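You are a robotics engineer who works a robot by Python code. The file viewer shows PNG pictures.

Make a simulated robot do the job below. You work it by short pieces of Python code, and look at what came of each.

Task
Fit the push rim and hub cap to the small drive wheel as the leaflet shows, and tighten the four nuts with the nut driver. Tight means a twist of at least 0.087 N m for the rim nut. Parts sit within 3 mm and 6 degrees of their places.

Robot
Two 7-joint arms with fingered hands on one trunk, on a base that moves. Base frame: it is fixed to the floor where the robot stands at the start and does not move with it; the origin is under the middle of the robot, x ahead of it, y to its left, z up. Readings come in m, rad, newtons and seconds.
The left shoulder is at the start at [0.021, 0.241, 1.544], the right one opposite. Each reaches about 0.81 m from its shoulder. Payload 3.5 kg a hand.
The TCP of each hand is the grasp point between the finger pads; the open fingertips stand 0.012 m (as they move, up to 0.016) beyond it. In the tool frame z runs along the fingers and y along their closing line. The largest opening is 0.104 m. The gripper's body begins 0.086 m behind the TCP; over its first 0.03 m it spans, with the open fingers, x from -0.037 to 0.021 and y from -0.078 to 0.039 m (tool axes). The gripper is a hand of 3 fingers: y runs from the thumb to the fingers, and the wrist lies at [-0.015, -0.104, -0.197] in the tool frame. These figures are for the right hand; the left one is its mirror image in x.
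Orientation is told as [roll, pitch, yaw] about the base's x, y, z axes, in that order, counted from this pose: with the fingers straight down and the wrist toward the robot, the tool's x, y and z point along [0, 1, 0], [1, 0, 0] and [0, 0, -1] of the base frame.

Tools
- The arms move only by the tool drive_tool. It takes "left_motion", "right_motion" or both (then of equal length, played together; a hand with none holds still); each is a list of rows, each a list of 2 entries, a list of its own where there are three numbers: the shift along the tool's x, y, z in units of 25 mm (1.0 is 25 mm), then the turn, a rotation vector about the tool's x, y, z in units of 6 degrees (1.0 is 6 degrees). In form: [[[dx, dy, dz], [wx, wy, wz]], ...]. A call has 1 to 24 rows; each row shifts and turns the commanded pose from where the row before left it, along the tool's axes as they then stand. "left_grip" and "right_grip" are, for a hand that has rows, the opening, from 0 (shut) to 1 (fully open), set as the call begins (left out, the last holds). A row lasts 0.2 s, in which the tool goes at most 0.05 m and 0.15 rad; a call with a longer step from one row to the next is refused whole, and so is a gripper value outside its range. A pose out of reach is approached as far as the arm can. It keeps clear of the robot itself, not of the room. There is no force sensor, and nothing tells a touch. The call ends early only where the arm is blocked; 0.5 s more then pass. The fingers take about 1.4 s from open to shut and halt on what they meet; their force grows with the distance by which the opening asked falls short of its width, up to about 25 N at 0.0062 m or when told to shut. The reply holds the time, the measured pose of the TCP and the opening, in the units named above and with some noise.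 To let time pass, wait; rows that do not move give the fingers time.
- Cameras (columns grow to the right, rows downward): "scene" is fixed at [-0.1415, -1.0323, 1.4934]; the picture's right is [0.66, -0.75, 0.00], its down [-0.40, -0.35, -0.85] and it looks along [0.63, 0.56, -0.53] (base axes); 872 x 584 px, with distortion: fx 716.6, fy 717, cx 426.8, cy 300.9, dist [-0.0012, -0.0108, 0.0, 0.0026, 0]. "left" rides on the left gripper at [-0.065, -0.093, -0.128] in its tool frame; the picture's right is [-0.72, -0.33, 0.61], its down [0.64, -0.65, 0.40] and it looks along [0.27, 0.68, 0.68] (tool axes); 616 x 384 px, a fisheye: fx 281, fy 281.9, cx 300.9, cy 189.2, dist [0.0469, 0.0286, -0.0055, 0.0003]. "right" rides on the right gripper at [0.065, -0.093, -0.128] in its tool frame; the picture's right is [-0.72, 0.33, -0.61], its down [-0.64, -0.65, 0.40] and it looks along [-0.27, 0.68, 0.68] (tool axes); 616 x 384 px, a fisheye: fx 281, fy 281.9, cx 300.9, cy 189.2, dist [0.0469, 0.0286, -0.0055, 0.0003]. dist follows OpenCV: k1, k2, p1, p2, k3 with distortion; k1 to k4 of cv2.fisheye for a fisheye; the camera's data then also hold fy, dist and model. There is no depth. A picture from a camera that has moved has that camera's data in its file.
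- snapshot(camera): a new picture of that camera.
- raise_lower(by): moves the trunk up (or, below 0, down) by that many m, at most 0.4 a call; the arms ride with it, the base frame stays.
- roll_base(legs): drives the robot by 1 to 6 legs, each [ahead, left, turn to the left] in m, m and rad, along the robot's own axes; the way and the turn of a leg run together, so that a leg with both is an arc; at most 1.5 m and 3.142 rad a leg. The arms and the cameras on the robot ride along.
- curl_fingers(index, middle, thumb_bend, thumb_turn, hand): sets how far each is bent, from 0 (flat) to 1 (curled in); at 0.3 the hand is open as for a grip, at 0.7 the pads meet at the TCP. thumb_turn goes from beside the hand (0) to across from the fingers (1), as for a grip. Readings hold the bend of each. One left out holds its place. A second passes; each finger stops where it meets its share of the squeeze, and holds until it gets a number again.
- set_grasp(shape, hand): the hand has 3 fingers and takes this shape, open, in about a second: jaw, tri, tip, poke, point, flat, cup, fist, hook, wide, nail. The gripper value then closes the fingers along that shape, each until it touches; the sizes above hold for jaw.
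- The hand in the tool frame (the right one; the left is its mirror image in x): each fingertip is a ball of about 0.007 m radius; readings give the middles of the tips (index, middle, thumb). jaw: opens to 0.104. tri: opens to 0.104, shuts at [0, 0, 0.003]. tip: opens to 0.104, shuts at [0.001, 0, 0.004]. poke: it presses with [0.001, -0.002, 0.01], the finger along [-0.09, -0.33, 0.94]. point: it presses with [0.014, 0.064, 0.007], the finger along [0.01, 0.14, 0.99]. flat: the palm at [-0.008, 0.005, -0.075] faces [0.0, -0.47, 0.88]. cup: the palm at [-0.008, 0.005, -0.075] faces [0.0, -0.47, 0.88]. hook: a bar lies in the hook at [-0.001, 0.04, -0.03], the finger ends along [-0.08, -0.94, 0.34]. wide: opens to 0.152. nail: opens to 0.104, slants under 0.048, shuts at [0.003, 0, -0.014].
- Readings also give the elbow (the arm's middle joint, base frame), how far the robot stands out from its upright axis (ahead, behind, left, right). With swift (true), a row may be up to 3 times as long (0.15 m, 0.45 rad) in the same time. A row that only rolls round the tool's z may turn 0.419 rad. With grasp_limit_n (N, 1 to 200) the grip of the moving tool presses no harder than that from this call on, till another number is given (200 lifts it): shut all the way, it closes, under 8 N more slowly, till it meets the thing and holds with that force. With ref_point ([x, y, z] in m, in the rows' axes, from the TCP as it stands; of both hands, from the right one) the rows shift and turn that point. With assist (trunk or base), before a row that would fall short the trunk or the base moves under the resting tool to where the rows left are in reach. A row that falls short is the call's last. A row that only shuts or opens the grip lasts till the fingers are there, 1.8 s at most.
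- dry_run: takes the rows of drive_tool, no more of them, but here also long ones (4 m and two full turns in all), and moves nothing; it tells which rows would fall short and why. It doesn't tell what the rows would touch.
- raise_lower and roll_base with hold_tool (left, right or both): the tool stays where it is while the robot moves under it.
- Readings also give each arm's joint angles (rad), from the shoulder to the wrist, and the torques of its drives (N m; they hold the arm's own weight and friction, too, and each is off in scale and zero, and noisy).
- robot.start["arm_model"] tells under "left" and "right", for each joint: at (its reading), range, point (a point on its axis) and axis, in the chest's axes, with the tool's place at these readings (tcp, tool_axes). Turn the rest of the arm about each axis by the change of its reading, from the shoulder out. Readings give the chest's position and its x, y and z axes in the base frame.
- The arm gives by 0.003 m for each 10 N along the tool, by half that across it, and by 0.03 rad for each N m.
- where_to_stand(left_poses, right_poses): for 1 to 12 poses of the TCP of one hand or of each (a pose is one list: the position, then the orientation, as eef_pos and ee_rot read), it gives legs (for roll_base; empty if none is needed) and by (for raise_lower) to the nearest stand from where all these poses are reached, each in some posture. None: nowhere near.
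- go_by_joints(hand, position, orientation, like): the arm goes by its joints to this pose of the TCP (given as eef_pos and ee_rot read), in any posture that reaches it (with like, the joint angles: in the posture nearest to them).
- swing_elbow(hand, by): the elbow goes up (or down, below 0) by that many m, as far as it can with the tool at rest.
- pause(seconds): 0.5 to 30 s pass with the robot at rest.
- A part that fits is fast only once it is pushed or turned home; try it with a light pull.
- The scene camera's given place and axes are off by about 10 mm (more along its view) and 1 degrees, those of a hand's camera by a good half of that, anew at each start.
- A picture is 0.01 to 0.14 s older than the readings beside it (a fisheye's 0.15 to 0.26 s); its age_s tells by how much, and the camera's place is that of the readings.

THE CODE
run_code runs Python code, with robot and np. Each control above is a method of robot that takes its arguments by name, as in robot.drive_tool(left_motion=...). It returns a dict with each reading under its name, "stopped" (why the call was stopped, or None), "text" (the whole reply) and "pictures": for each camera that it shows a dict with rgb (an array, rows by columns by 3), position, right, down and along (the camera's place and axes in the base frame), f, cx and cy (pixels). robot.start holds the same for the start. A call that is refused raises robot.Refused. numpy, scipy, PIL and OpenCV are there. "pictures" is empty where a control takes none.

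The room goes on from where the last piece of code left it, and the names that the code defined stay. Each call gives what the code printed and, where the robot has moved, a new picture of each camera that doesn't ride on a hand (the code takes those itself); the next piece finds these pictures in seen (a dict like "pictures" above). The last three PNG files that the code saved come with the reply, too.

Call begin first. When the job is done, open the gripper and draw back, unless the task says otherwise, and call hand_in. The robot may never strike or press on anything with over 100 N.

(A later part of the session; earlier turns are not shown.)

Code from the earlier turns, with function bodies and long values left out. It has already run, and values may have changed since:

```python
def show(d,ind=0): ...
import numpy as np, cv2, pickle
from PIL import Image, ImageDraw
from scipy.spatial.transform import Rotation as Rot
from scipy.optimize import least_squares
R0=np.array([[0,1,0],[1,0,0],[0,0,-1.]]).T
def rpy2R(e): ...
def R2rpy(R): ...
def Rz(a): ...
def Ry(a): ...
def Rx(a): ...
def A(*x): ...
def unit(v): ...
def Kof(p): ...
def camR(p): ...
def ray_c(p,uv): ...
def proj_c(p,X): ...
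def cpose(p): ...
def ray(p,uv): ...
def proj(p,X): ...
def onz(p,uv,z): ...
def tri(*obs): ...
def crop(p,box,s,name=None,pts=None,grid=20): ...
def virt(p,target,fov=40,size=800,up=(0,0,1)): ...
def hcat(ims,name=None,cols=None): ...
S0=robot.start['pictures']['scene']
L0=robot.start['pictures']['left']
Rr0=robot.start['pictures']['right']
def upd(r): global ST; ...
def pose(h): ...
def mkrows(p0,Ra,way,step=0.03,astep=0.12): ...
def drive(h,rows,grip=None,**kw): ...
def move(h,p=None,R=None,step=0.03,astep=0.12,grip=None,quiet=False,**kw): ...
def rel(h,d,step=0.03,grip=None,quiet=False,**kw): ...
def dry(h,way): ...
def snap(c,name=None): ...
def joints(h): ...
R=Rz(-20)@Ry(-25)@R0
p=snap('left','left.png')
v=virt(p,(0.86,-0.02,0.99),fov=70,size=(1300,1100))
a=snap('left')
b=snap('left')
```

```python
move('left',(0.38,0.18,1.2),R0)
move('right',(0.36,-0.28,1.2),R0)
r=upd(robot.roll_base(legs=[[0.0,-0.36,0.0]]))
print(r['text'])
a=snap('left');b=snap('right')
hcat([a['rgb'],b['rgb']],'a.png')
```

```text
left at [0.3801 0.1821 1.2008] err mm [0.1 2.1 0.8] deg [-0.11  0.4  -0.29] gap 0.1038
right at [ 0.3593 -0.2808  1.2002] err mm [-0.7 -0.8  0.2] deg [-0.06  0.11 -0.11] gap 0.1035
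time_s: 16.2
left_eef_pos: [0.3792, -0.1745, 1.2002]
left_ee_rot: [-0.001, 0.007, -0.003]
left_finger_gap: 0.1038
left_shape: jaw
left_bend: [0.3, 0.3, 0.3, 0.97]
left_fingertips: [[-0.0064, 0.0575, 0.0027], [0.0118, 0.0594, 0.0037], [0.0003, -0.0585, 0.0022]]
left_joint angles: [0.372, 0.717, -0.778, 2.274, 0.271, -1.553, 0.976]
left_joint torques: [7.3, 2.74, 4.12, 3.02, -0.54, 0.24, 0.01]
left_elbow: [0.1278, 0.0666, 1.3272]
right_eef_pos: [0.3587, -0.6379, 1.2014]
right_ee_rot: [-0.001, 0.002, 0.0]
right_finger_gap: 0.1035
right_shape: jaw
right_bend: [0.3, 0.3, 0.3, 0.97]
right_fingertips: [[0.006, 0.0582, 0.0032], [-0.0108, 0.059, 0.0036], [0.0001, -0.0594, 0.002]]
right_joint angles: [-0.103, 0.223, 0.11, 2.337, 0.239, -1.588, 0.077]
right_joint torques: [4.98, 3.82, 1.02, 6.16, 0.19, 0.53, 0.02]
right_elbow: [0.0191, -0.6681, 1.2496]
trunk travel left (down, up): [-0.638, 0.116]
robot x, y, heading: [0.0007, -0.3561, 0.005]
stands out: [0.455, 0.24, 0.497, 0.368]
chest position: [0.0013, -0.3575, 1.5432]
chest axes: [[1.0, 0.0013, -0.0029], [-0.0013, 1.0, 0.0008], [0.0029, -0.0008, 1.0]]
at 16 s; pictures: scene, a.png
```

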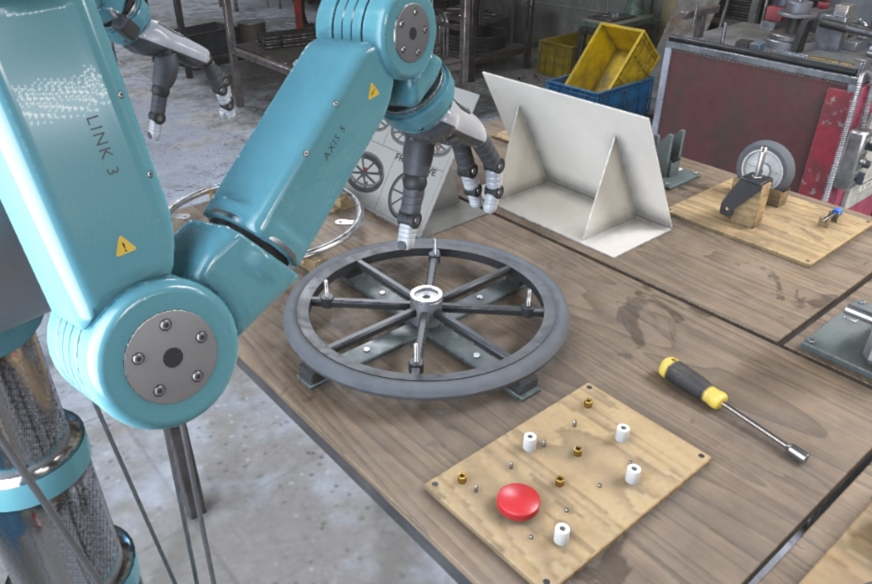

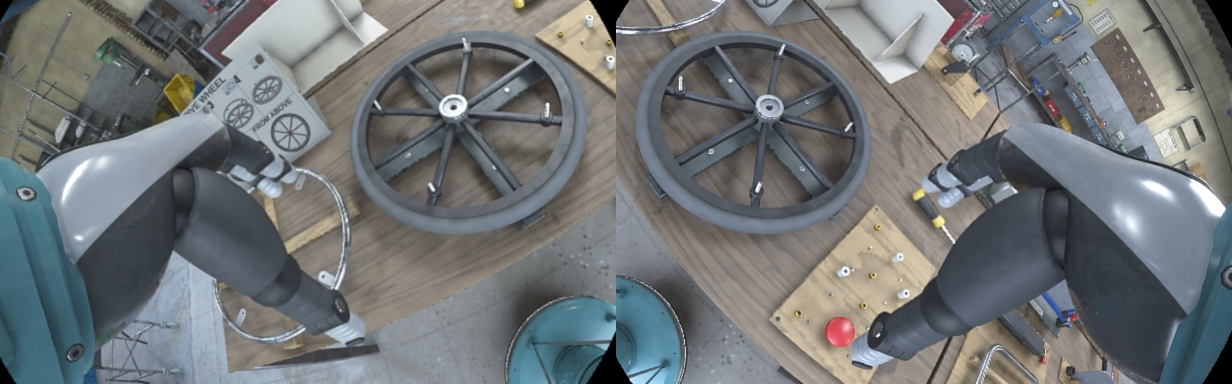

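```python
r=upd(robot.raise_lower(by=-0.14))
r=upd(robot.roll_base(legs=[[0.07,0.0,0.0]]))
print(r['text'])
X=[]
for i in range(8):
    r=upd(robot.pause(seconds=0.5)); X.append(r['right_eef_pos']+r['right_ee_rot']+r['left_eef_pos']+r['left_ee_rot']+r['robot x, y, heading']+r['right_joint angles'])
X=np.array(X); print(X.mean(0)); print(X.std(0)*1e3)
a=snap('left');b=snap('right')
hcat([a['rgb'],b['rgb']],'a.png')
for p in (a,b):
    c,R=cpose(p); t,Rt=pose(p['cam']); print(Rt.T@(c-t)); print(Rt.T@R)
```

```text
time_s: 20.1
left_eef_pos: [0.448, -0.1742, 1.0596]
left_ee_rot: [-0.001, 0.006, -0.004]
left_finger_gap: 0.1038
left_shape: jaw
left_bend: [0.3, 0.3, 0.3, 0.97]
left_fingertips: [[-0.0064, 0.0575, 0.0027], [0.0118, 0.0594, 0.0037], [0.0003, -0.0585, 0.0022]]
left_joint angles: [0.199, 0.543, -0.546, 2.3, 0.166, -1.616, 0.742]
left_joint torques: [6.34, 2.43, 3.2, 3.56, -0.44, 0.48, 0.03]
left_elbow: [0.1691, 0.0283, 1.1473]
right_eef_pos: [0.4274, -0.6358, 1.0619]
right_ee_rot: [-0.001, 0.0, -0.002]
right_finger_gap: 0.1035
right_shape: jaw
right_bend: [0.3, 0.3, 0.3, 0.97]
right_fingertips: [[0.006, 0.0582, 0.0032], [-0.0108, 0.059, 0.0036], [0.0001, -0.0594, 0.002]]
right_joint angles: [-0.117, 0.34, 0.061, 2.363, 0.281, -1.559, 0.199]
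right_joint torques: [4.57, 4.92, 1.61, 5.97, -0.06, 0.58, 0.05]
right_elbow: [0.087, -0.7016, 1.1184]
trunk travel left (down, up): [-0.498, 0.256]
robot x, y, heading: [0.0718, -0.3555, -0.002]
stands out: [0.455, 0.24, 0.456, 0.405]
chest position: [0.0763, -0.3561, 1.404]
chest axes: [[0.9997, 0.0004, -0.0227], [-0.0004, 1.0, 0.0], [0.0227, 0.0, 0.9997]]
[ 0.4296 -0.6362  1.0605 -0.001   0.002  -0.002   0.4486 -0.1746  1.0603 -0.001   0.006  -0.004   0.0721 -0.3555 -0.002  -0.117   0.34    0.061   2.363
  0.281  -1.559   0.199 ]
[0.0599 0.     0.0661 0.     0.     0.     0.0331 0.     0.0331 0.     0.     0.     0.     0.     0.     0.     0.     0.     0.     0.     0.     0.    ]
[-0.0645 -0.0919 -0.1265]
[[-0.7198  0.64    0.2687]
 [-0.3259 -0.6534  0.6832]
 [ 0.6129  0.4042  0.679 ]]
[ 0.0641 -0.095  -0.1282]
[[-0.7179 -0.6431 -0.2666]
 [ 0.3266 -0.6493  0.6868]
 [-0.6148  0.406   0.6762]]
at 24 s; pictures: scene, a.png
```

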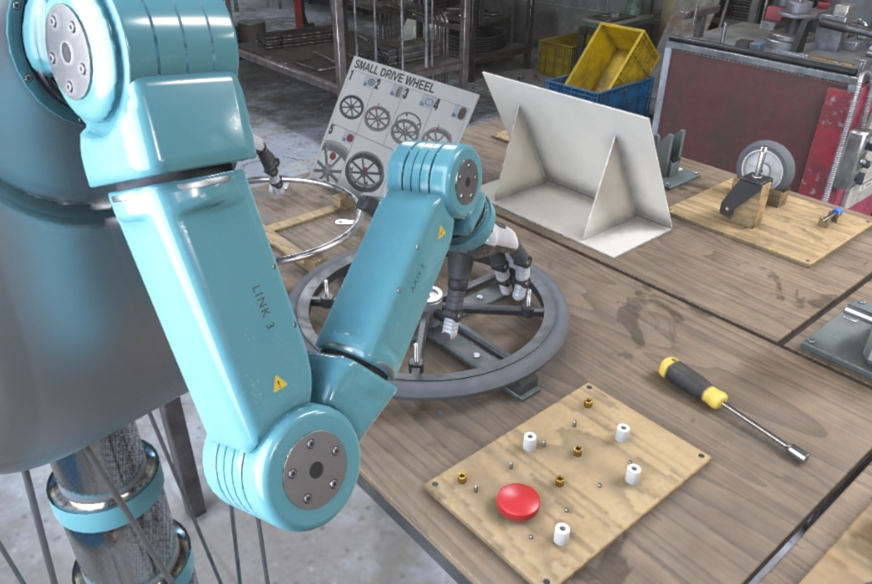

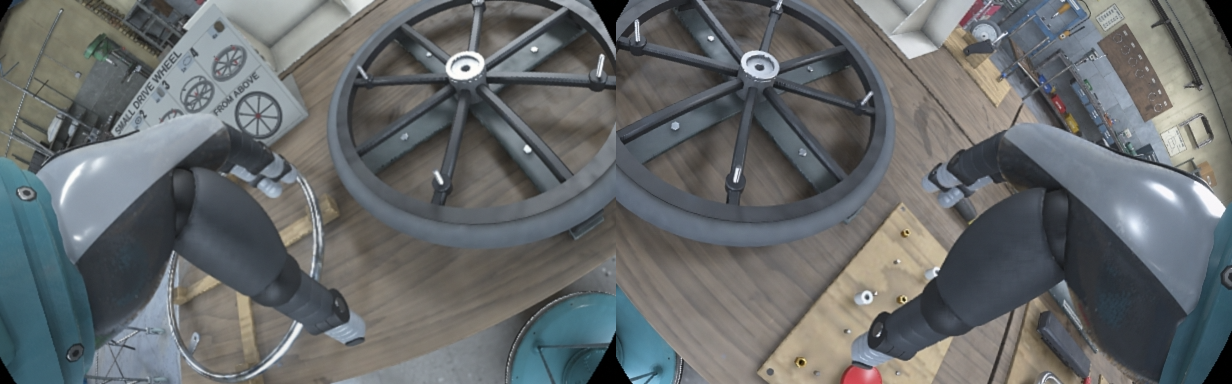

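```python
move('left',(0.42,-0.05,1.12),R0)
CAL=[]
poses=[((0.40,-0.85,1.00),0,0,0),((0.48,-0.84,0.98),-20,0,0),((0.45,-0.80,0.97),20,0,0),((0.52,-0.88,1.0),10,15,0),((0.55,-0.72,1.0),40,0,0),
       ((0.50,-0.62,1.03),0,0,0),((0.60,-0.60,1.03),20,10,0),((0.52,-0.48,1.04),0,0,0),((0.62,-0.45,1.04),45,0,0),((0.45,-0.55,1.04),-25,0,10),((0.55,-0.55,1.08),60,0,0)]
for P,yw,pt,rl in poses:
    R=Rz(yw)@Ry(pt)@Rx(rl)@R0
    move('right',P,R); upd(robot.pause(seconds=0.5))
    p=snap('right'); CAL.append(p)
    c,Rc=cpose(p); t,Rt=pose('right'); print('   ',Rt.T@(c-t))
hcat([p['rgb'] for p in CAL],'a.png',3)
```

```text
left at [ 0.4182 -0.0504  1.1207] err mm [-1.8 -0.4  0.7] deg [-0.29  0.06  0.  ] gap 0.1038
right at [ 0.4011 -0.8515  0.999 ] err mm [ 1.1 -1.5 -1. ] deg [ 0.06  0.11 -0.  ] gap 0.1035
    [ 0.0662 -0.0922 -0.1293]
right at [ 0.4788 -0.8381  0.9801] err mm [-1.2  1.9  0.1] deg [0.17 0.12 0.35] gap 0.1036
    [ 0.066  -0.0919 -0.1291]
right at [ 0.4508 -0.7995  0.9689] err mm [ 0.8  0.5 -1.1] deg [-0.06 -0.33 -0.06] gap 0.1036
    [ 0.0653 -0.0919 -0.1282]
right at [ 0.5186 -0.8814  1.0013] err mm [-1.4 -1.4  1.3] deg [-0.01  0.07  0.31] gap 0.1036
    [ 0.0643 -0.0937 -0.1272]
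right at [ 0.5505 -0.7208  0.9979] err mm [ 0.5 -0.8 -2.1] deg [ 0.06  0.2  -0.35] gap 0.1036
    [ 0.065  -0.0931 -0.1268]
right at [ 0.5026 -0.6196  1.0307] err mm [2.6 0.4 0.7] deg [ 0.29 -0.57  0.  ] gap 0.1036
    [ 0.0676 -0.0944 -0.1293]
right at [ 0.5972 -0.5983  1.0323] err mm [-2.8  1.7  2.3] deg [-0.17  0.15 -0.1 ] gap 0.1036
    [ 0.0653 -0.0949 -0.1284]
right at [ 0.5208 -0.4813  1.0411] err mm [ 0.8 -1.3  1.1] deg [0.17 0.29 0.17] gap 0.1036
    [ 0.0668 -0.0934 -0.128 ]
right at [ 0.6198 -0.4505  1.0385] err mm [-0.2 -0.5 -1.5] deg [ 0.28 -0.37 -0.37] gap 0.1036
    [ 0.0651 -0.0926 -0.1281]
right at [ 0.45   -0.5498  1.0432] err mm [0.  0.2 3.2] deg [-0.25  0.49 -0.04] gap 0.1036
    [ 0.0658 -0.0924 -0.1285]
right at [ 0.5487 -0.5491  1.0801] err mm [-1.3  0.9  0.1] deg [-0.23 -0.4   0.16] gap 0.1036
    [ 0.0644 -0.0913 -0.1293]
at 51 s; pictures: scene, a.png
```

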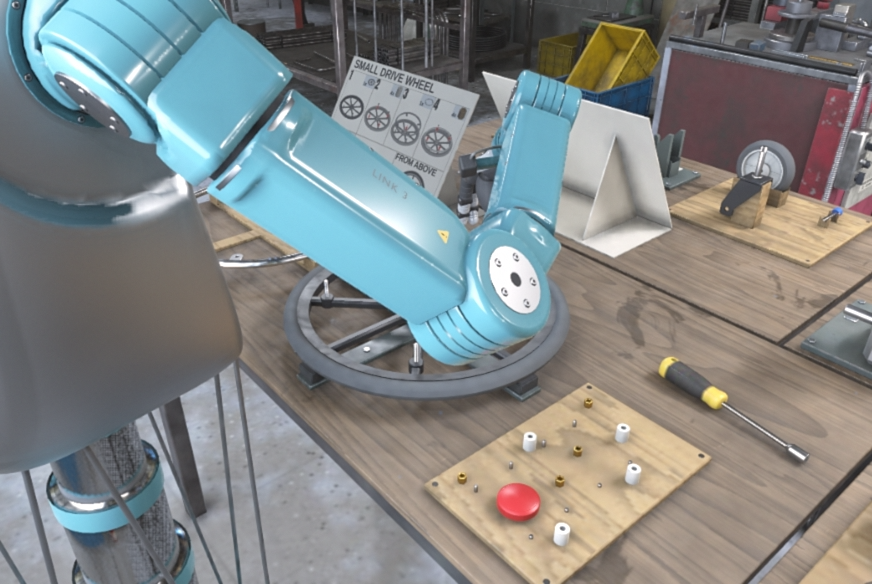

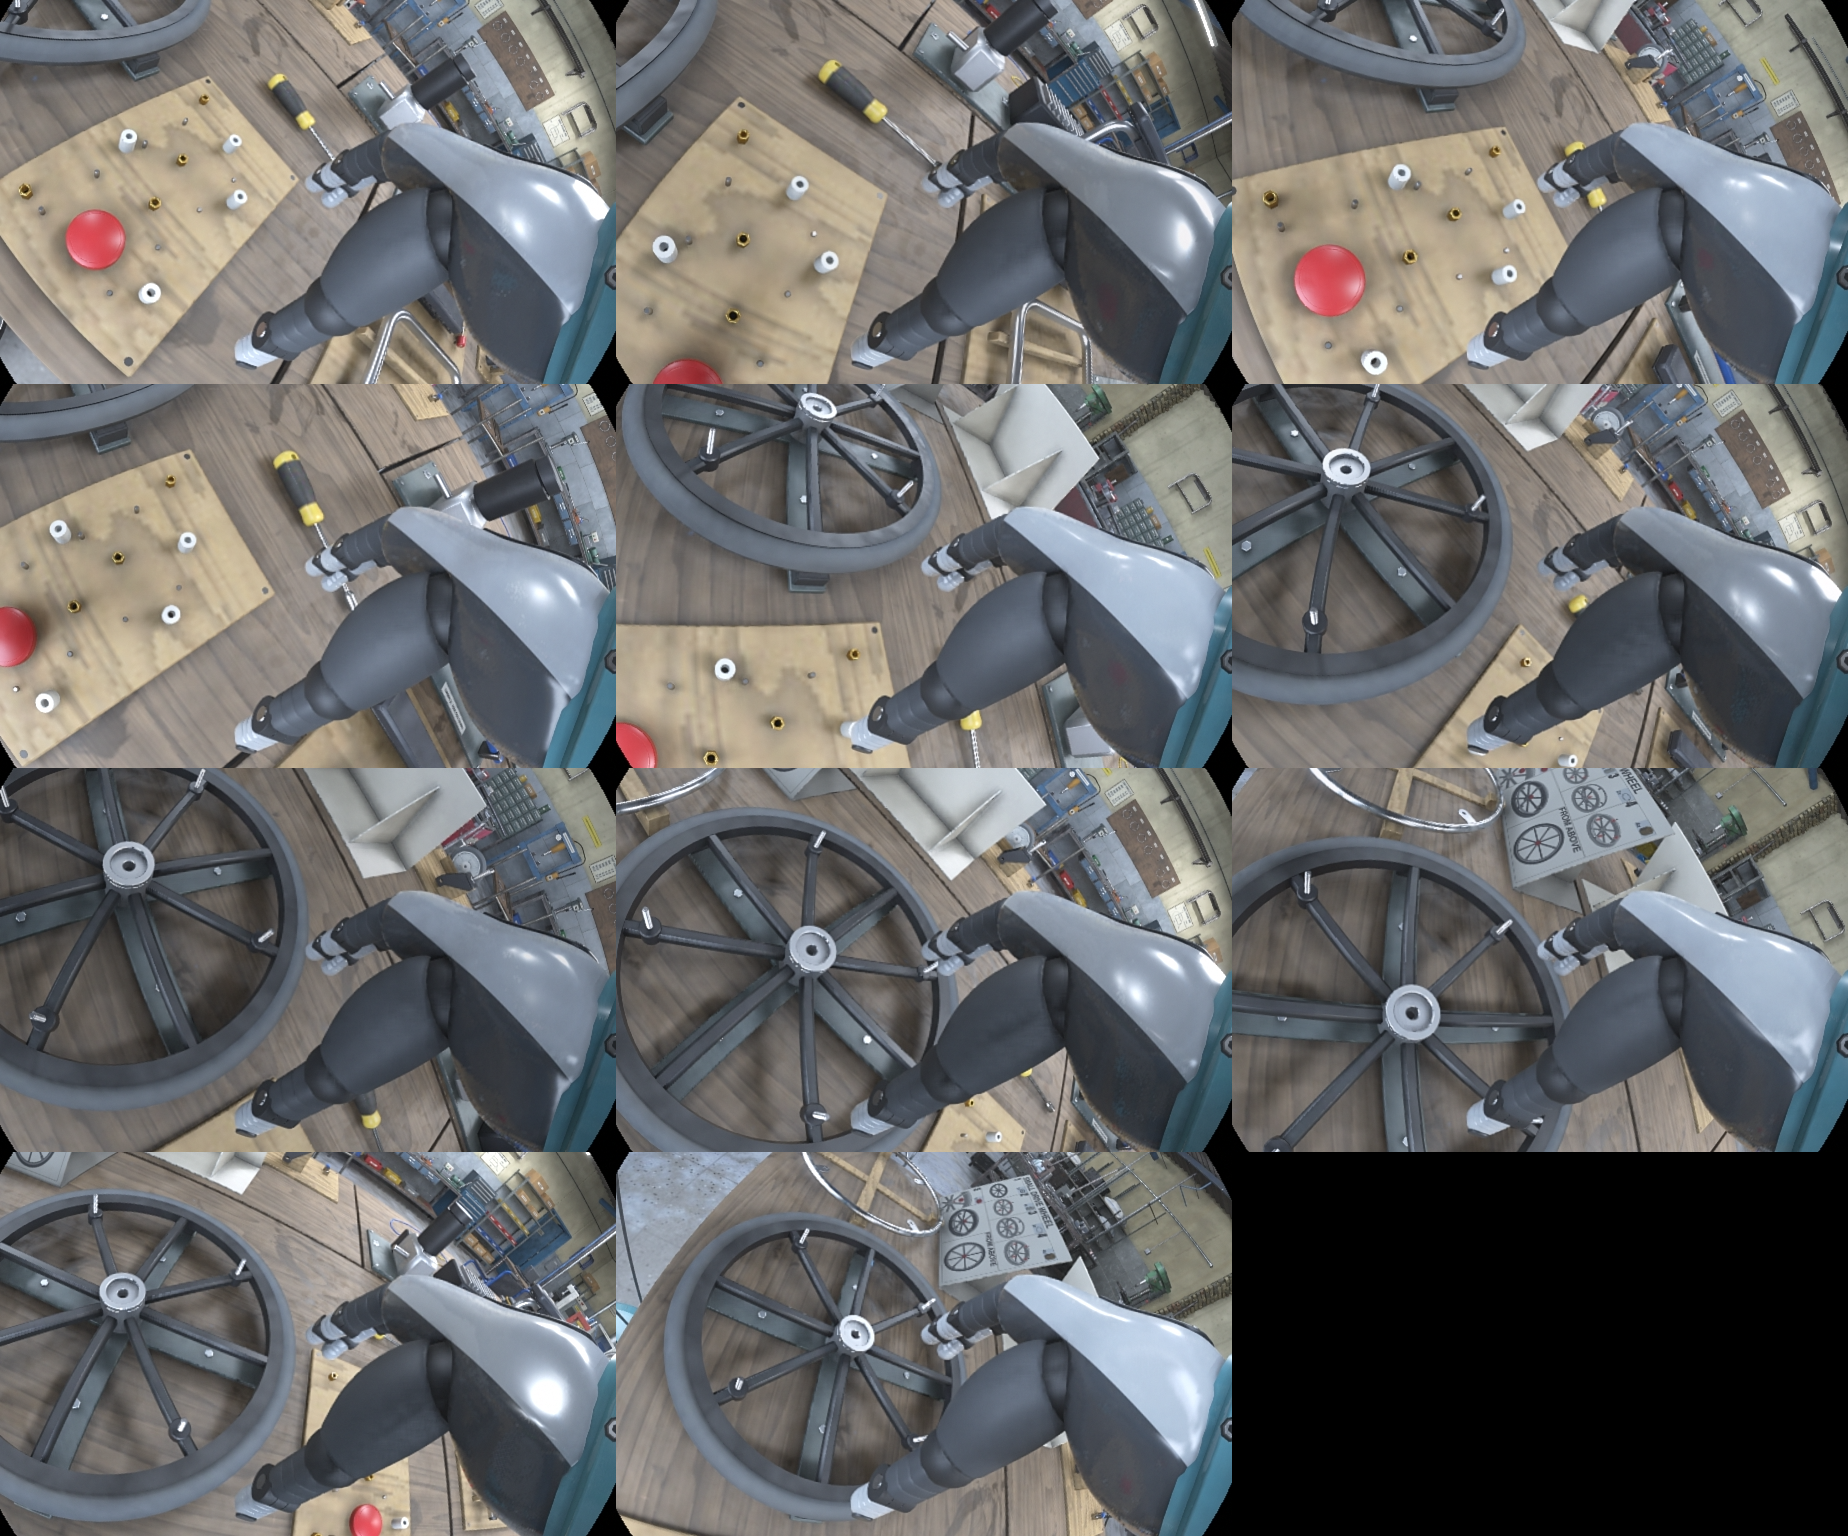

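```python
move('right',(0.42,-0.85,1.08),R0)
joints('right')
CALL=[]
poses=[((0.50,-0.18,1.03),0,0,0),((0.60,-0.2,1.03),-20,10,0),((0.52,-0.32,1.04),0,0,0),((0.62,-0.35,1.04),-45,0,0),((0.45,-0.25,1.04),25,0,-10),((0.55,-0.25,1.08),-60,0,0),
       ((0.45,-0.50,1.05),-50,0,0),((0.55,0.0,1.05),20,0,0),((0.55,0.10,1.08),10,10,0)]
for P,yw,pt,rl in poses:
    R=Rz(yw)@Ry(pt)@Rx(rl)@R0
    move('left',P,R); upd(robot.pause(seconds=0.5))
    p=snap('left'); CALL.append(p)
hcat([p['rgb'] for p in CALL],'a.png',3)
move('left',(0.45,-0.1,1.08),R0)
```

```text
right at [ 0.422  -0.8481  1.0802] err mm [2.  1.9 0.2] deg [ 0.23  0.4  -0.06] gap 0.1036
right q [-0.408, 0.883, 0.543, 1.972, 0.998, -1.166, 0.002] tq [3.83, 14.07, 4.49, 4.22, 0.04, 0.43, 0.1] elbow [0.0442, -0.8399, 1.2304] chest [0.0776, -0.3572, 1.4041] base [0.0721, -0.3555, -0.002]
left at [ 0.4991 -0.1777  1.0278] err mm [-0.9  2.3 -2.2] deg [ 0.4  -0.06  0.  ] gap 0.1038
left at [ 0.602  -0.197   1.0303] err mm [2.  3.  0.3] deg [-0.47  0.2  -0.19] gap 0.1038
left at [ 0.5206 -0.3218  1.0392] err mm [ 0.6 -1.8 -0.8] deg [ 0.17  0.17 -0.06] gap 0.1038
left at [ 0.6202 -0.3514  1.0412] err mm [ 0.2 -1.4  1.2] deg [ 0.   -0.16  0.02] gap 0.1038
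left at [ 0.4484 -0.2511  1.0416] err mm [-1.6 -1.1  1.6] deg [ 0.17  0.39 -0.02] gap 0.1038
left at [ 0.5506 -0.25    1.0804] err mm [0.6 0.  0.4] deg [-0.02 -0.08 -0.16] gap 0.1038
left at [ 0.4506 -0.5016  1.0512] err mm [ 0.6 -1.6  1.2] deg [-0.15 -0.35 -0.13] gap 0.1038
left at [0.5469 0.0026 1.0518] err mm [-3.1  2.6  1.8] deg [0.24 0.33 0.28] gap 0.1038
left at [0.549  0.0981 1.0791] err mm [-1.  -1.9 -0.9] deg [-0.14 -0.17 -0.06] gap 0.1038
left at [ 0.4522 -0.0979  1.081 ] err mm [2.2 2.1 1. ] deg [-0.17  0.29  0.23] gap 0.1038
at 80 s; pictures: scene, a.png
```

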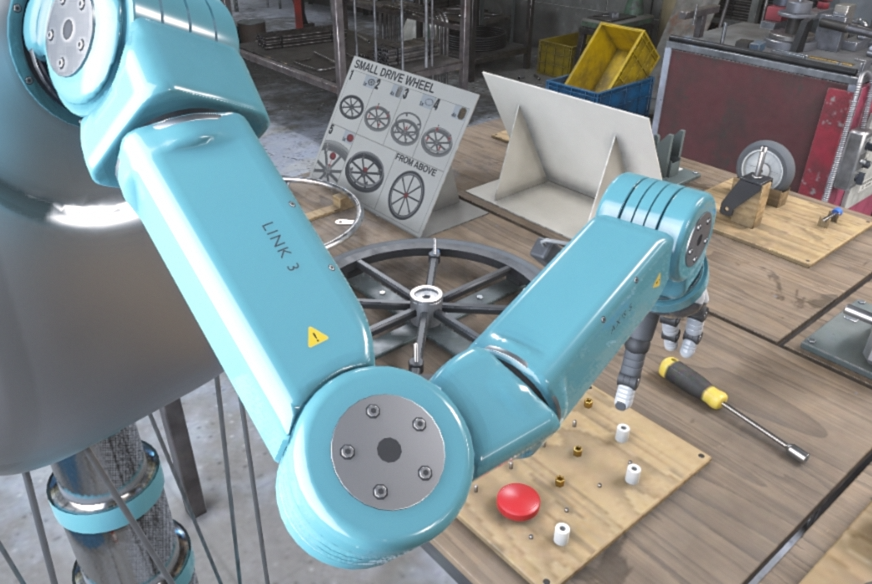

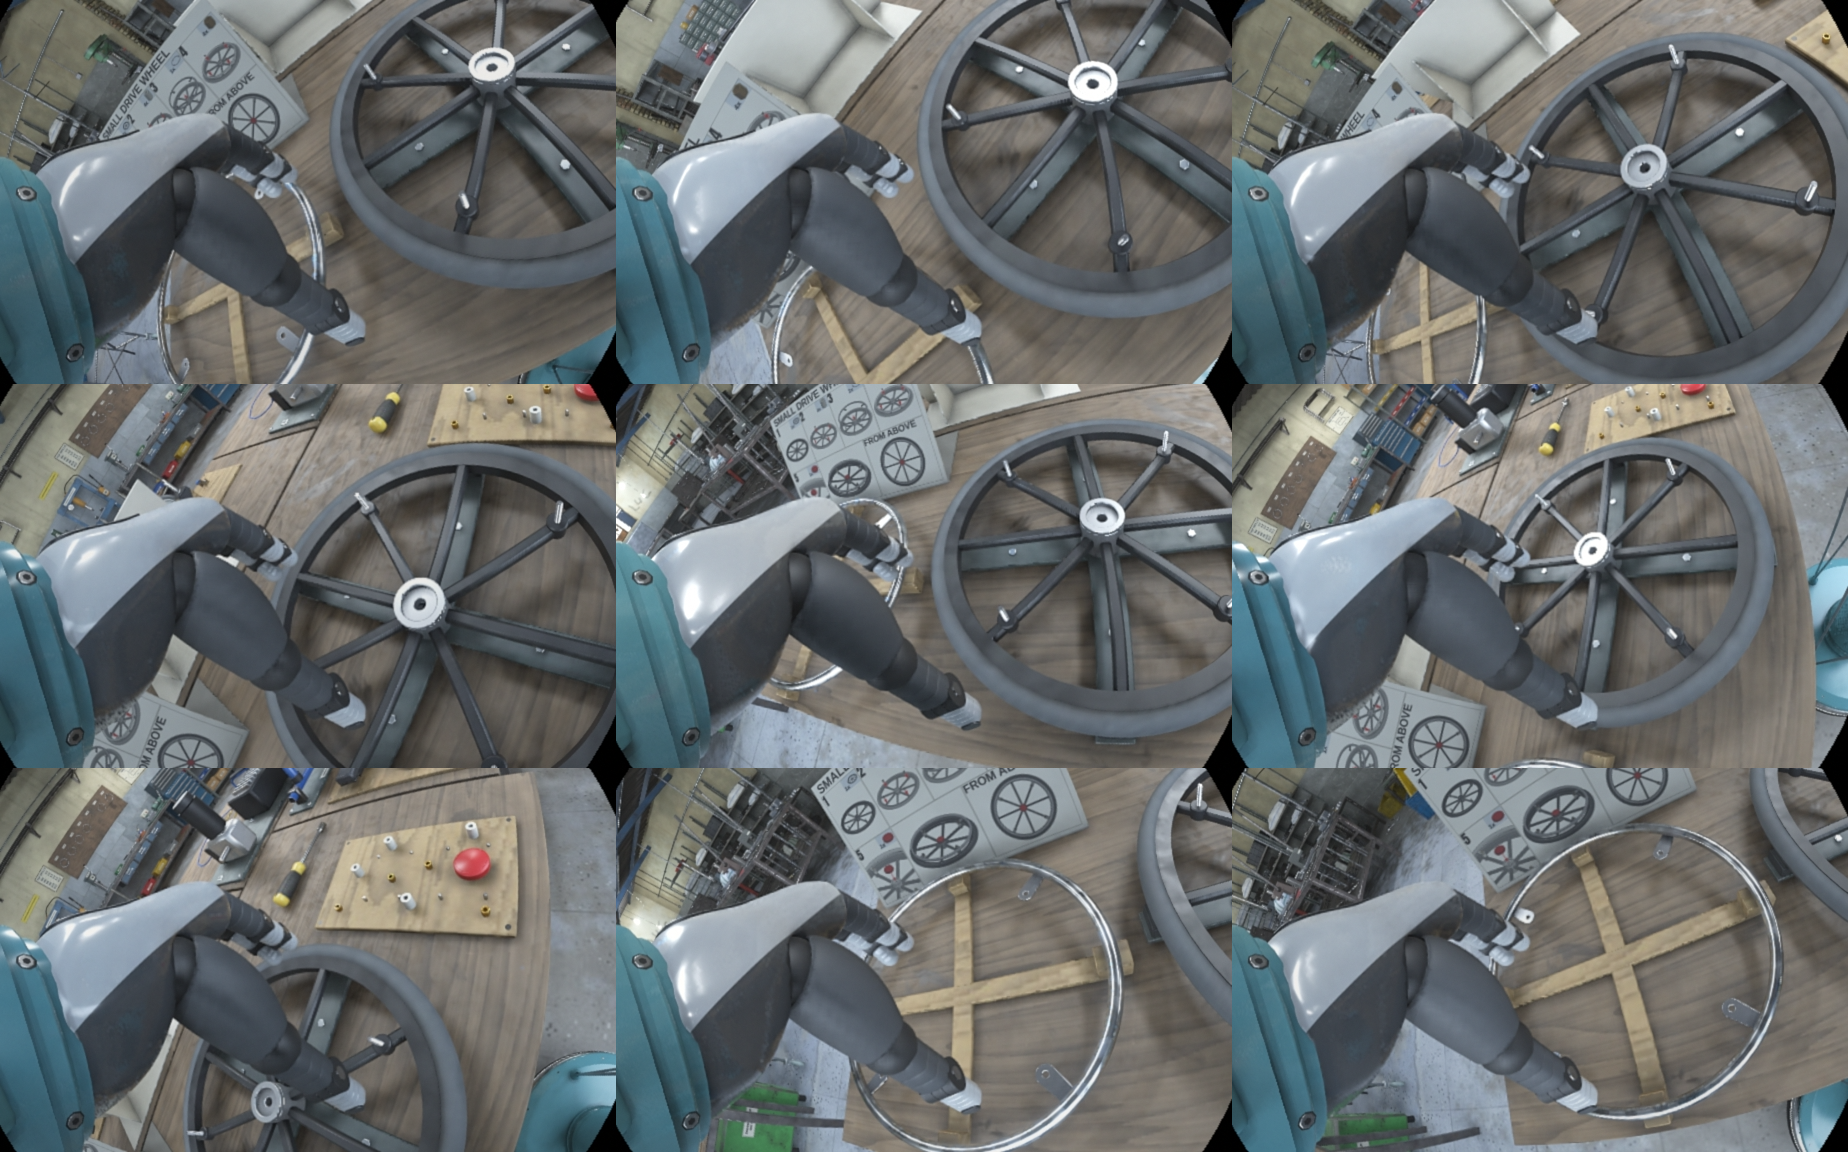

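```python
import time
poly=np.array([(298,185),(330,142),(385,117),(420,114),(616,190),(616,384),(490,384),(448,292),(335,342),(250,376),(226,350),(298,285),(340,225),(375,200),(330,216)])
MASK={}
for h in('left','right'):
    m=np.full((384,616),255,np.uint8); q=poly.copy()
    if h=='left': q[:,0]=np.where(q[:,0]>=616,0,602-q[:,0]); 
    cv2.fillPoly(m,[q.astype(np.int32)],0)
    U,V=np.meshgrid(np.arange(616),np.arange(384)); m[np.hypot(U-301,V-189)>325]=0
    MASK[h]=cv2.erode(m,np.ones((5,5),np.uint8))
def ortho(p,z,box,res=0.001,mask=False):
    x0,x1,y0,y1=box
    # image: up=+x, left=+y
    xs=x1-np.arange(int(round((x1-x0)/res)))*res; ys=y1-np.arange(int(round((y1-y0)/res)))*res
    Y,X=np.meshgrid(ys,xs); P=np.c_[X.ravel(),Y.ravel(),np.full(X.size,z)]
    m=proj(p,P).reshape(X.shape+(2,)).astype(np.float32)
    im=cv2.remap(p['rgb'],m[...,0],m[...,1],cv2.INTER_CUBIC)
    if mask:
        M=MASK.get(p.get('cam'),np.full(p['rgb'].shape[:2],255,np.uint8))
        mk=cv2.remap(M,m[...,0],m[...,1],cv2.INTER_NEAREST)
        c,R=cpose(p); mk[(((P-c)@R[:,2])<0).reshape(X.shape)]=0
        return im,mk,m
    return im
S0['cam']='scene'
V=CAL+CALL+[S0]
sift=cv2.SIFT_create(contrastThreshold=0.012,edgeThreshold=8)
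box=(0.2,1.1,-1.1,0.3)
F=[]
t0=time.time()
for p in V:
    im,mk,m=ortho(p,0.865,box,0.001,True)
    g=cv2.cvtColor(im,cv2.COLOR_RGB2GRAY)
    k,d=sift.detectAndCompute(g,cv2.erode(mk,np.ones((9,9),np.uint8)))
    ok=[i for i,x in enumerate(k) if x.size<14]
    pt=np.array([k[i].pt for i in ok],np.float32); d=d[ok]
    uv=np.c_[cv2.remap(m[...,0].copy(),pt[:,:1]-.25,pt[:,1:]-.25,cv2.INTER_LINEAR),cv2.remap(m[...,1].copy(),pt[:,:1]-.25,pt[:,1:]-.25,cv2.INTER_LINEAR)]
    F.append((pt,uv,d))
print([len(f[0]) for f in F],time.time()-t0)
bf=cv2.BFMatcher()
M=[]
for i in range(len(V)):
    for j in range(i+1,len(V)):
        for a,b in bf.knnMatch(F[i][2],F[j][2],k=2):
            if a.distance<0.72*b.distance and np.linalg.norm(F[i][0][a.queryIdx]-F[j][0][a.trainIdx])<60:
                X,e=tri((V[i],F[i][1][a.queryIdx]),(V[j],F[j][1][a.trainIdx]))
                if e.max()<12 and .8<X[2]<1.0: M.append((i,a.queryIdx,j,a.trainIdx))
print(len(M),np.bincount([m[0] for m in M]+[m[2] for m in M]),time.time()-t0)
```

```text
[1080, 838, 837, 961, 1058, 989, 885, 1249, 1082, 1303, 1728, 727, 839, 917, 961, 1080, 1168, 1059, 821, 1002, 3016] 14.91944932937622
5030 [1009  849  734  768  437  486  219  533  301  524  350  255  244  443  482  333  343  497  209  195  849] 31.230217218399048
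at 80 s; pictures: none, as the robot has not moved
```

```python
import scipy.sparse as sp, scipy.sparse.linalg as spl
par={}
def find(a):
    while par.setdefault(a,a)!=a: a=par[a]
    return a
for i,a,j,b in M: par[find((i,a))]=find((j,b))
from collections import defaultdict
T=defaultdict(list)
for k in list(par): T[find(k)].append(k)
tracks=[[(i,F[i][1][a]) for i,a in t] for t in T.values() if len({i for i,a in t})==len(t)]
def BA(V,tracks,sp_=0.001,sr_=0.003,iters=12,X0=None,base=None,verbose=True):
    cams=['left','right','scene']; nv=len(V)
    base=base or [(np.array(p['position'],float),camR(p)) for p in V]
    oi=np.array([i for t in tracks for i,_ in t]); ok=np.array([k for k,t in enumerate(tracks) for _ in t]); ouv=np.array([u for t in tracks for _,u in t],float)
    X=np.array([tri(*[(V[i],u) for i,u in t])[0] for t in tracks]) if X0 is None else X0.copy()
    mt=np.zeros((3,6)); dv=np.zeros((nv,6)); ci=np.array([cams.index(p['cam']) for p in V])
    def poses(d):
        return [(base[i][0]+base[i][1]@d[i,:3],base[i][1]@Rot.from_rotvec(d[i,3:]).as_matrix()) for i in range(nv)]
    def res(d,X):
        r=np.zeros((len(oi),2))
        for i,(c,R) in enumerate(poses(d)):
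            s=oi==i
            if s.any(): r[s]=proj_c(V[i],(X[ok[s]]-c)@R)-ouv[s]
        return r
    n=18+6*nv+3*len(X); no=len(oi)
    for it in range(iters):
        d=mt[ci]+dv; r=res(d,X); e=np.linalg.norm(r,axis=1)
        sc=max(0.5,6*0.6**it); w=np.sqrt(1/(1+(e/sc)**2))/0.35
        I=[];J=[];D=[]
        for k in range(9):
            if k<6: d2=d.copy(); d2[:,k]+=1e-6; g=(res(d2,X)-r)/1e-6; cols=[6*ci[oi]+k,18+6*oi+k]
            else: X2=X.copy(); X2[:,k-6]+=1e-6; g=(res(d,X2)-r)/1e-6; cols=[18+6*nv+3*ok+k-6]
            for c in cols:
                for a in range(2): I.append(2*np.arange(no)+a); J.append(c); D.append(g[:,a]*w)
        Jm=sp.csr_matrix((np.concatenate(D),(np.concatenate(I),np.concatenate(J))),shape=(2*no,n))
        pw=np.r_[np.tile([1/.008]*3+[1/.015]*3,3),np.tile([1/sp_]*3+[1/sr_]*3,nv),np.full(3*len(X),10.)]**2
        x=np.r_[mt.ravel(),dv.ravel(),np.zeros(3*len(X))]
        H=(Jm.T@Jm+sp.diags(pw)).tocsc(); g=Jm.T@(r*w[:,None]).ravel()+pw*x
        nc=18+6*nv
        Hpp=H[nc:,nc:].tobsr((3,3)); Hi=sp.bsr_matrix((np.linalg.inv(Hpp.data),Hpp.indices,Hpp.indptr),shape=Hpp.shape)
        Hcp=H[:nc,nc:]; Sc=(H[:nc,:nc]-Hcp@Hi@Hcp.T).toarray()
        dc=-np.linalg.solve(Sc,g[:nc]-Hcp@(Hi@g[nc:])); dp=-Hi@(g[nc:]+Hcp.T@dc)
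        mt+=dc[:18].reshape(3,6); dv+=dc[18:].reshape(nv,6); X+=dp.reshape(-1,3)
    e=np.linalg.norm(res(mt[ci]+dv,X),axis=1)
    if verbose: print('median px',np.median(e),'frac<1',(e<1).mean()); print('mount mm/mrad\n',(mt*1e3).round(1)); print('sd\n',(np.sqrt(np.diag(np.linalg.inv(Sc))[:18]).reshape(3,6)*1e3).round(1))
    return mt,dv,X,poses(mt[ci]+dv),e,ok
print(len(tracks))
mt,dv,X,PS,e,ok=BA(V,tracks)
print((dv*1e3).round(1))
```

```text
1962
median px 0.15497041626726946 frac<1 0.9089872696180885
mount mm/mrad
 [[ -2.9   1.4  -1.5  -4.5   9.5  -0.5]
 [  2.9  -4.1  10.1  -3.    0.2  -0.4]
 [  6.4  -5.9 -13.8   5.5  15.2  11.8]]
sd
 [[1.1 0.8 1.3 1.6 1.5 1.6]
 [1.1 0.8 1.3 1.4 1.6 1.5]
 [1.7 2.  2.  3.2 3.2 3.2]]
[[-0.6  0.8 -0.4  1.7  0.2  0.4]
 [-0.2  0.1  0.1  0.2  0.3  0.6]
 [ 0.   0.7 -0.6  0.6  0.2 -0.3]
 [-0.2 -1.2  0.8 -1.  -2.4 -0.1]
 [ 0.3 -0.5 -0.5  0.7  0.1  0.9]
 [ 0.2  0.3  1.2 -0.5  0.5  0.5]
 [ 0.4  0.1  1.2  0.8  0.1 -1.4]
 [ 0.3 -0.5 -0.5 -0.3  0.7 -0.5]
 [-0.1 -0.1 -0.4  0.8  0.7 -0.5]
 [-0.1 -0.5 -0.6 -2.7 -0.6  0.2]
 [-0.2  0.8 -0.1 -0.4  0.1  0.3]
 [-0.9 -0.5  0.2  1.4  1.6  0. ]
 [-0.6 -0.1 -1.5  1.4  0.4 -0.5]
 [-0.4  0.5  0.4 -0.9 -1.2  0.7]
 [ 1.2 -0.1 -0.2 -2.5 -0.6  0.4]
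 [-0.2  0.   0.7 -0.9 -0.2 -0.8]
 [-0.5 -0.   0.8  1.5 -1.1  0.2]
 [ 0.3 -0.1 -0.8 -0.4 -1.7  0.9]
 [-0.4 -0.1  0.3 -0.2  1.2 -1.4]
 [ 1.6  0.5  0.1  0.3  2.   0.4]
 [ 0.1 -0.1 -0.2  0.2  0.6  0.5]]
at 80 s; pictures: none, as the robot has not moved
```

```python
MOUNT={c:mt[i].copy() for i,c in enumerate(['left','right','scene'])}
def cpose(p):
    if 'fix' in p: return p['fix']
    c,R=np.array(p['position'],float),camR(p)
    if p.get('cam') in MOUNT:
        m=MOUNT[p['cam']]; return c+R@m[:3],R@Rot.from_rotvec(m[3:]).as_matrix()
    return c,R
for p,q in zip(V,PS): p['fix']=q
SCFIX=S0['fix']
# map
tk=[t for t in T.values() if len({i for i,a in t})==len(t)]
good=np.array([np.max(e[ok==k])<0.8 for k in range(len(tk))])
MAPX=[];MAPD=[]
for k,t in enumerate(tk):
    if good[k] and len(t)>=3:
        for i,a in t: MAPX.append(X[k]); MAPD.append(F[i][2][a])
MAPX=np.array(MAPX);MAPD=np.array(MAPD); print(MAPX.shape)
G=X[good&np.array([len(t)>=4 for t in tk])]
for nm,s in [('board',(G[:,0]>.34)&(G[:,0]<.56)&(G[:,1]<-.69)&(G[:,1]>-.84)),('table',(G[:,2]<.866))]:
    g=G[s]; Am=np.c_[g[:,0]-.5,g[:,1]+.6,np.ones(len(g))]; r=least_squares(lambda c:Am@c-g[:,2],[0,0,.86],loss='cauchy',f_scale=.0007); print(nm,len(g),r.x)
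im=ortho(CAL[0],0.865,(0.27,0.75,-1.0,-0.58),0.0005)
Image.fromarray(im).save('a.png')
hcat([ortho(CAL[7],0.93,(0.3,0.85,-0.68,-0.15),0.0007),ortho(CALL[-1],0.89,(0.3,0.85,-0.26,0.27),0.0007)],'b.png')
```

```text
(1846, 3)
board 49 [ 0.0006 -0.0001  0.8606]
table 210 [-0.023  0.005  0.86 ]
at 80 s; pictures: a.png, b.png
```

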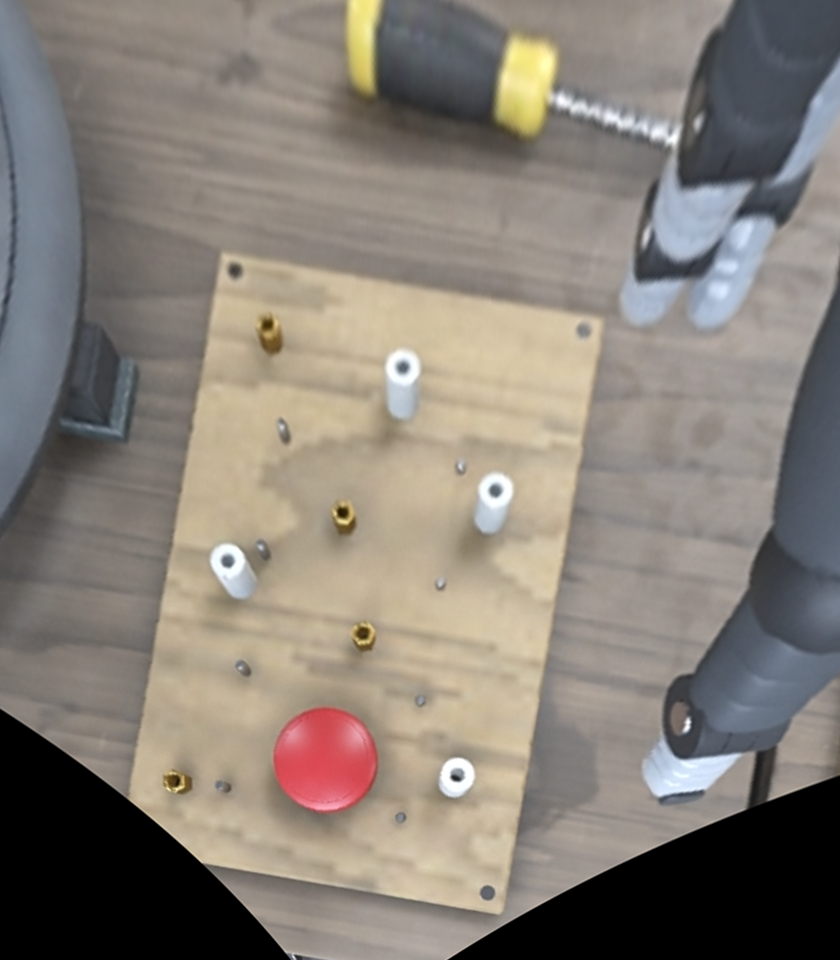

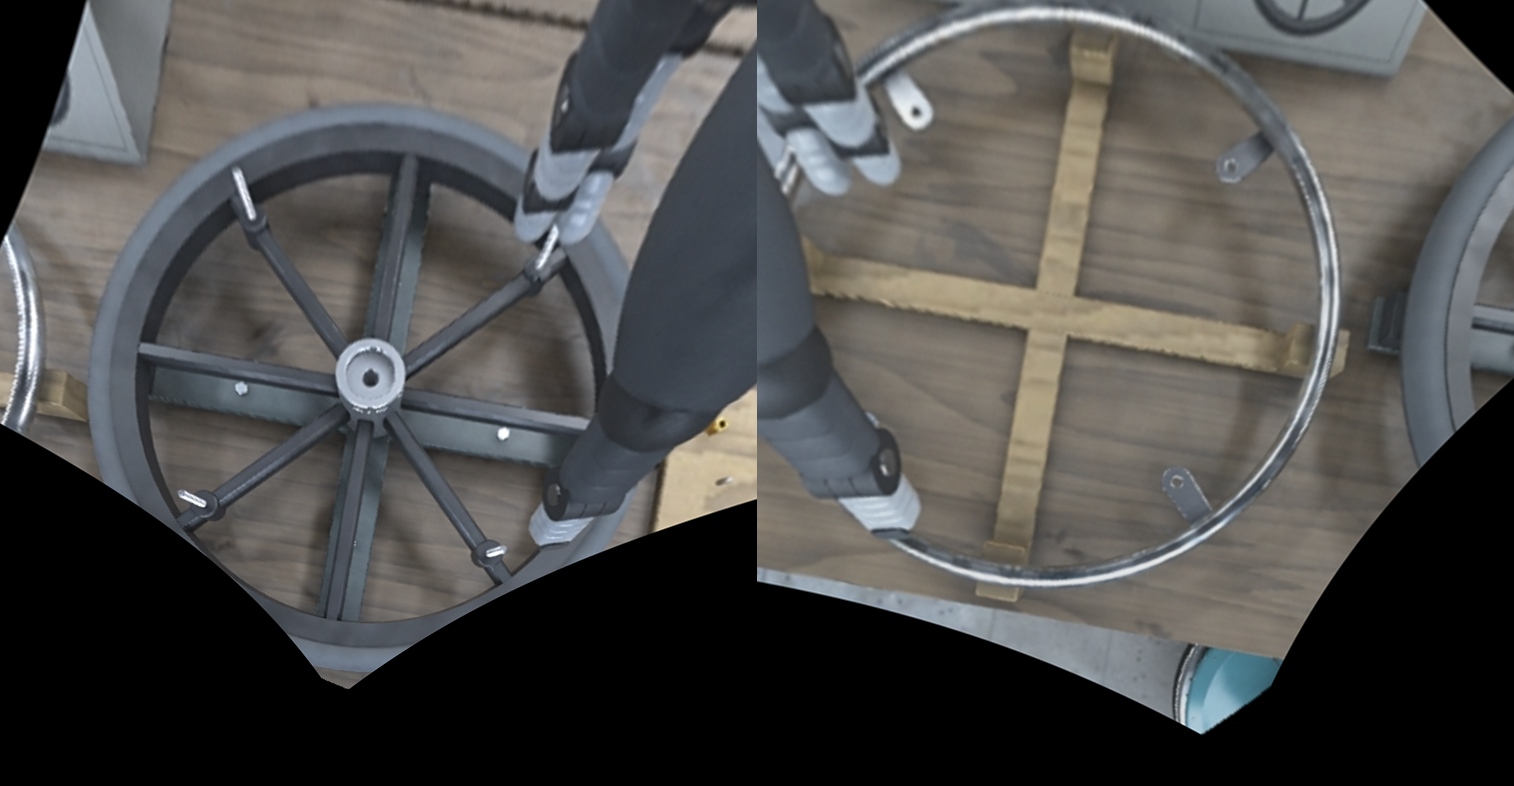

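```python
def vis(p,X,m=4):
    c,R=cpose(p); X=np.array(X)
    if (X-c)@R[:,2]<0.02: return False
    u,v=proj(p,X)[0]; H,W=p['rgb'].shape[:2]
    if not(m<u<W-m and m<v<H-m): return False
    return p['cam']=='scene' or MASK[p['cam']][int(v),int(u)]>0
def zoom(p,X,w=0.04,size=240,pts=None,lines=None,label=None,cross=True,up=(0,0,1),gain=1):
    c,R=cpose(p); d=np.linalg.norm(np.array(X)-c)
    v=virt(p,X,np.degrees(2*np.arctan(w/2/d)),size,up)
    im=Image.fromarray(np.clip(v['rgb'].astype(float)*gain,0,255).astype(np.uint8)); D=ImageDraw.Draw(im); cx,cy=v['cx'],v['cy']
    if cross:
        for a,b in((1,0),(-1,0),(0,1),(0,-1)): D.line([cx+a*3,cy+b*3,cx+a*7,cy+b*7],fill=(255,0,255))
    if pts is not None:
        for x,y in proj(v,pts): D.ellipse([x-1,y-1,x+1,y+1],fill=(0,255,0))
    for L in (lines or []): D.line([tuple(q) for q in proj(v,L)],fill=(0,255,0))
    D.text((2,2),str(label if label is not None else p.get('id','S')),fill=(255,255,0)); v['im']=im
    return v
def circ(c,r,n=24,R=np.eye(3),a0=0):
    a=np.linspace(0,2*np.pi,n+1)+np.radians(a0); return np.array(c)+np.c_[r*np.cos(a),r*np.sin(a),0*a]@R.T
def blob(p,X,rad,dark=True):
    v=zoom(p,X,rad*4,81); g=v['rgb'].astype(float).mean(2); g=-g if dark else g
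    c=np.array([40.,40]); U,W=np.meshgrid(np.arange(81),np.arange(81))
    for it in range(8):
        m=np.hypot(U-c[0],W-c[1])<20; lo,hi=np.percentile(g[m],[10,99]); w=np.clip(g-(lo+hi)/2,0,None)*m
        c=np.array([(U*w).sum(),(W*w).sum()])/w.sum()
    return v,c
def triblob(views,X,rad,dark=True,n=2):
    for it in range(n):
        o=[blob(p,X,rad,dark) for p in views if vis(p,X)]
        X,e=tri(*o)
    return X,(e*rad*4/81*1e3).round(2)
SP=[];NU=[]
for uv in[(402,367),(495,490),(227,561),(457,775)]:
    g=A(0.75-uv[1]*.0005,-0.58-uv[0]*.0005,0.865); X_=onz(CAL[0],proj(CAL[0],g),0.882)
    X_,e_=triblob(CAL[:5],X_,0.0045); print('spacer',X_,e_); SP.append(X_)
for uv in[(268,324),(344,511),(363,633),(174,780)]:
    g=A(0.75-uv[1]*.0005,-0.58-uv[0]*.0005,0.865); X_=onz(CAL[0],proj(CAL[0],g),0.871)
    X_,e_=triblob(CAL[:5],X_,0.0035); print('nut',X_,e_); NU.append(X_)
ims=[]
for X_ in SP[:2]+NU:
    ims+=[zoom(p,X_,0.05)['im'] for p in CAL[:4]+[CALL[6],S0]]
hcat(ims,'a.png',6)
```

```text
spacer [ 0.5515 -0.7815  0.8805] [0.11 0.24 0.2  0.13]
spacer [ 0.4935 -0.8251  0.8806] [0.13 0.42 0.24 0.31]
spacer [ 0.4606 -0.6993  0.88  ] [0.31 0.16 0.38 0.4  0.42]
spacer [ 0.3596 -0.807   0.8767] [0.29 0.49 0.31]
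nut [ 0.582  -0.7149  0.8704] [0.21 0.21 0.12 0.29 0.28]
nut [ 0.4903 -0.7519  0.8702] [0.14 0.12 0.09 0.16 0.07]
nut [ 0.4313 -0.7617  0.869 ] [0.33 0.26 0.22 0.17 0.16]
nut [ 0.3592 -0.6692  0.8684] [0.1 0.1]
at 80 s; pictures: a.png
```

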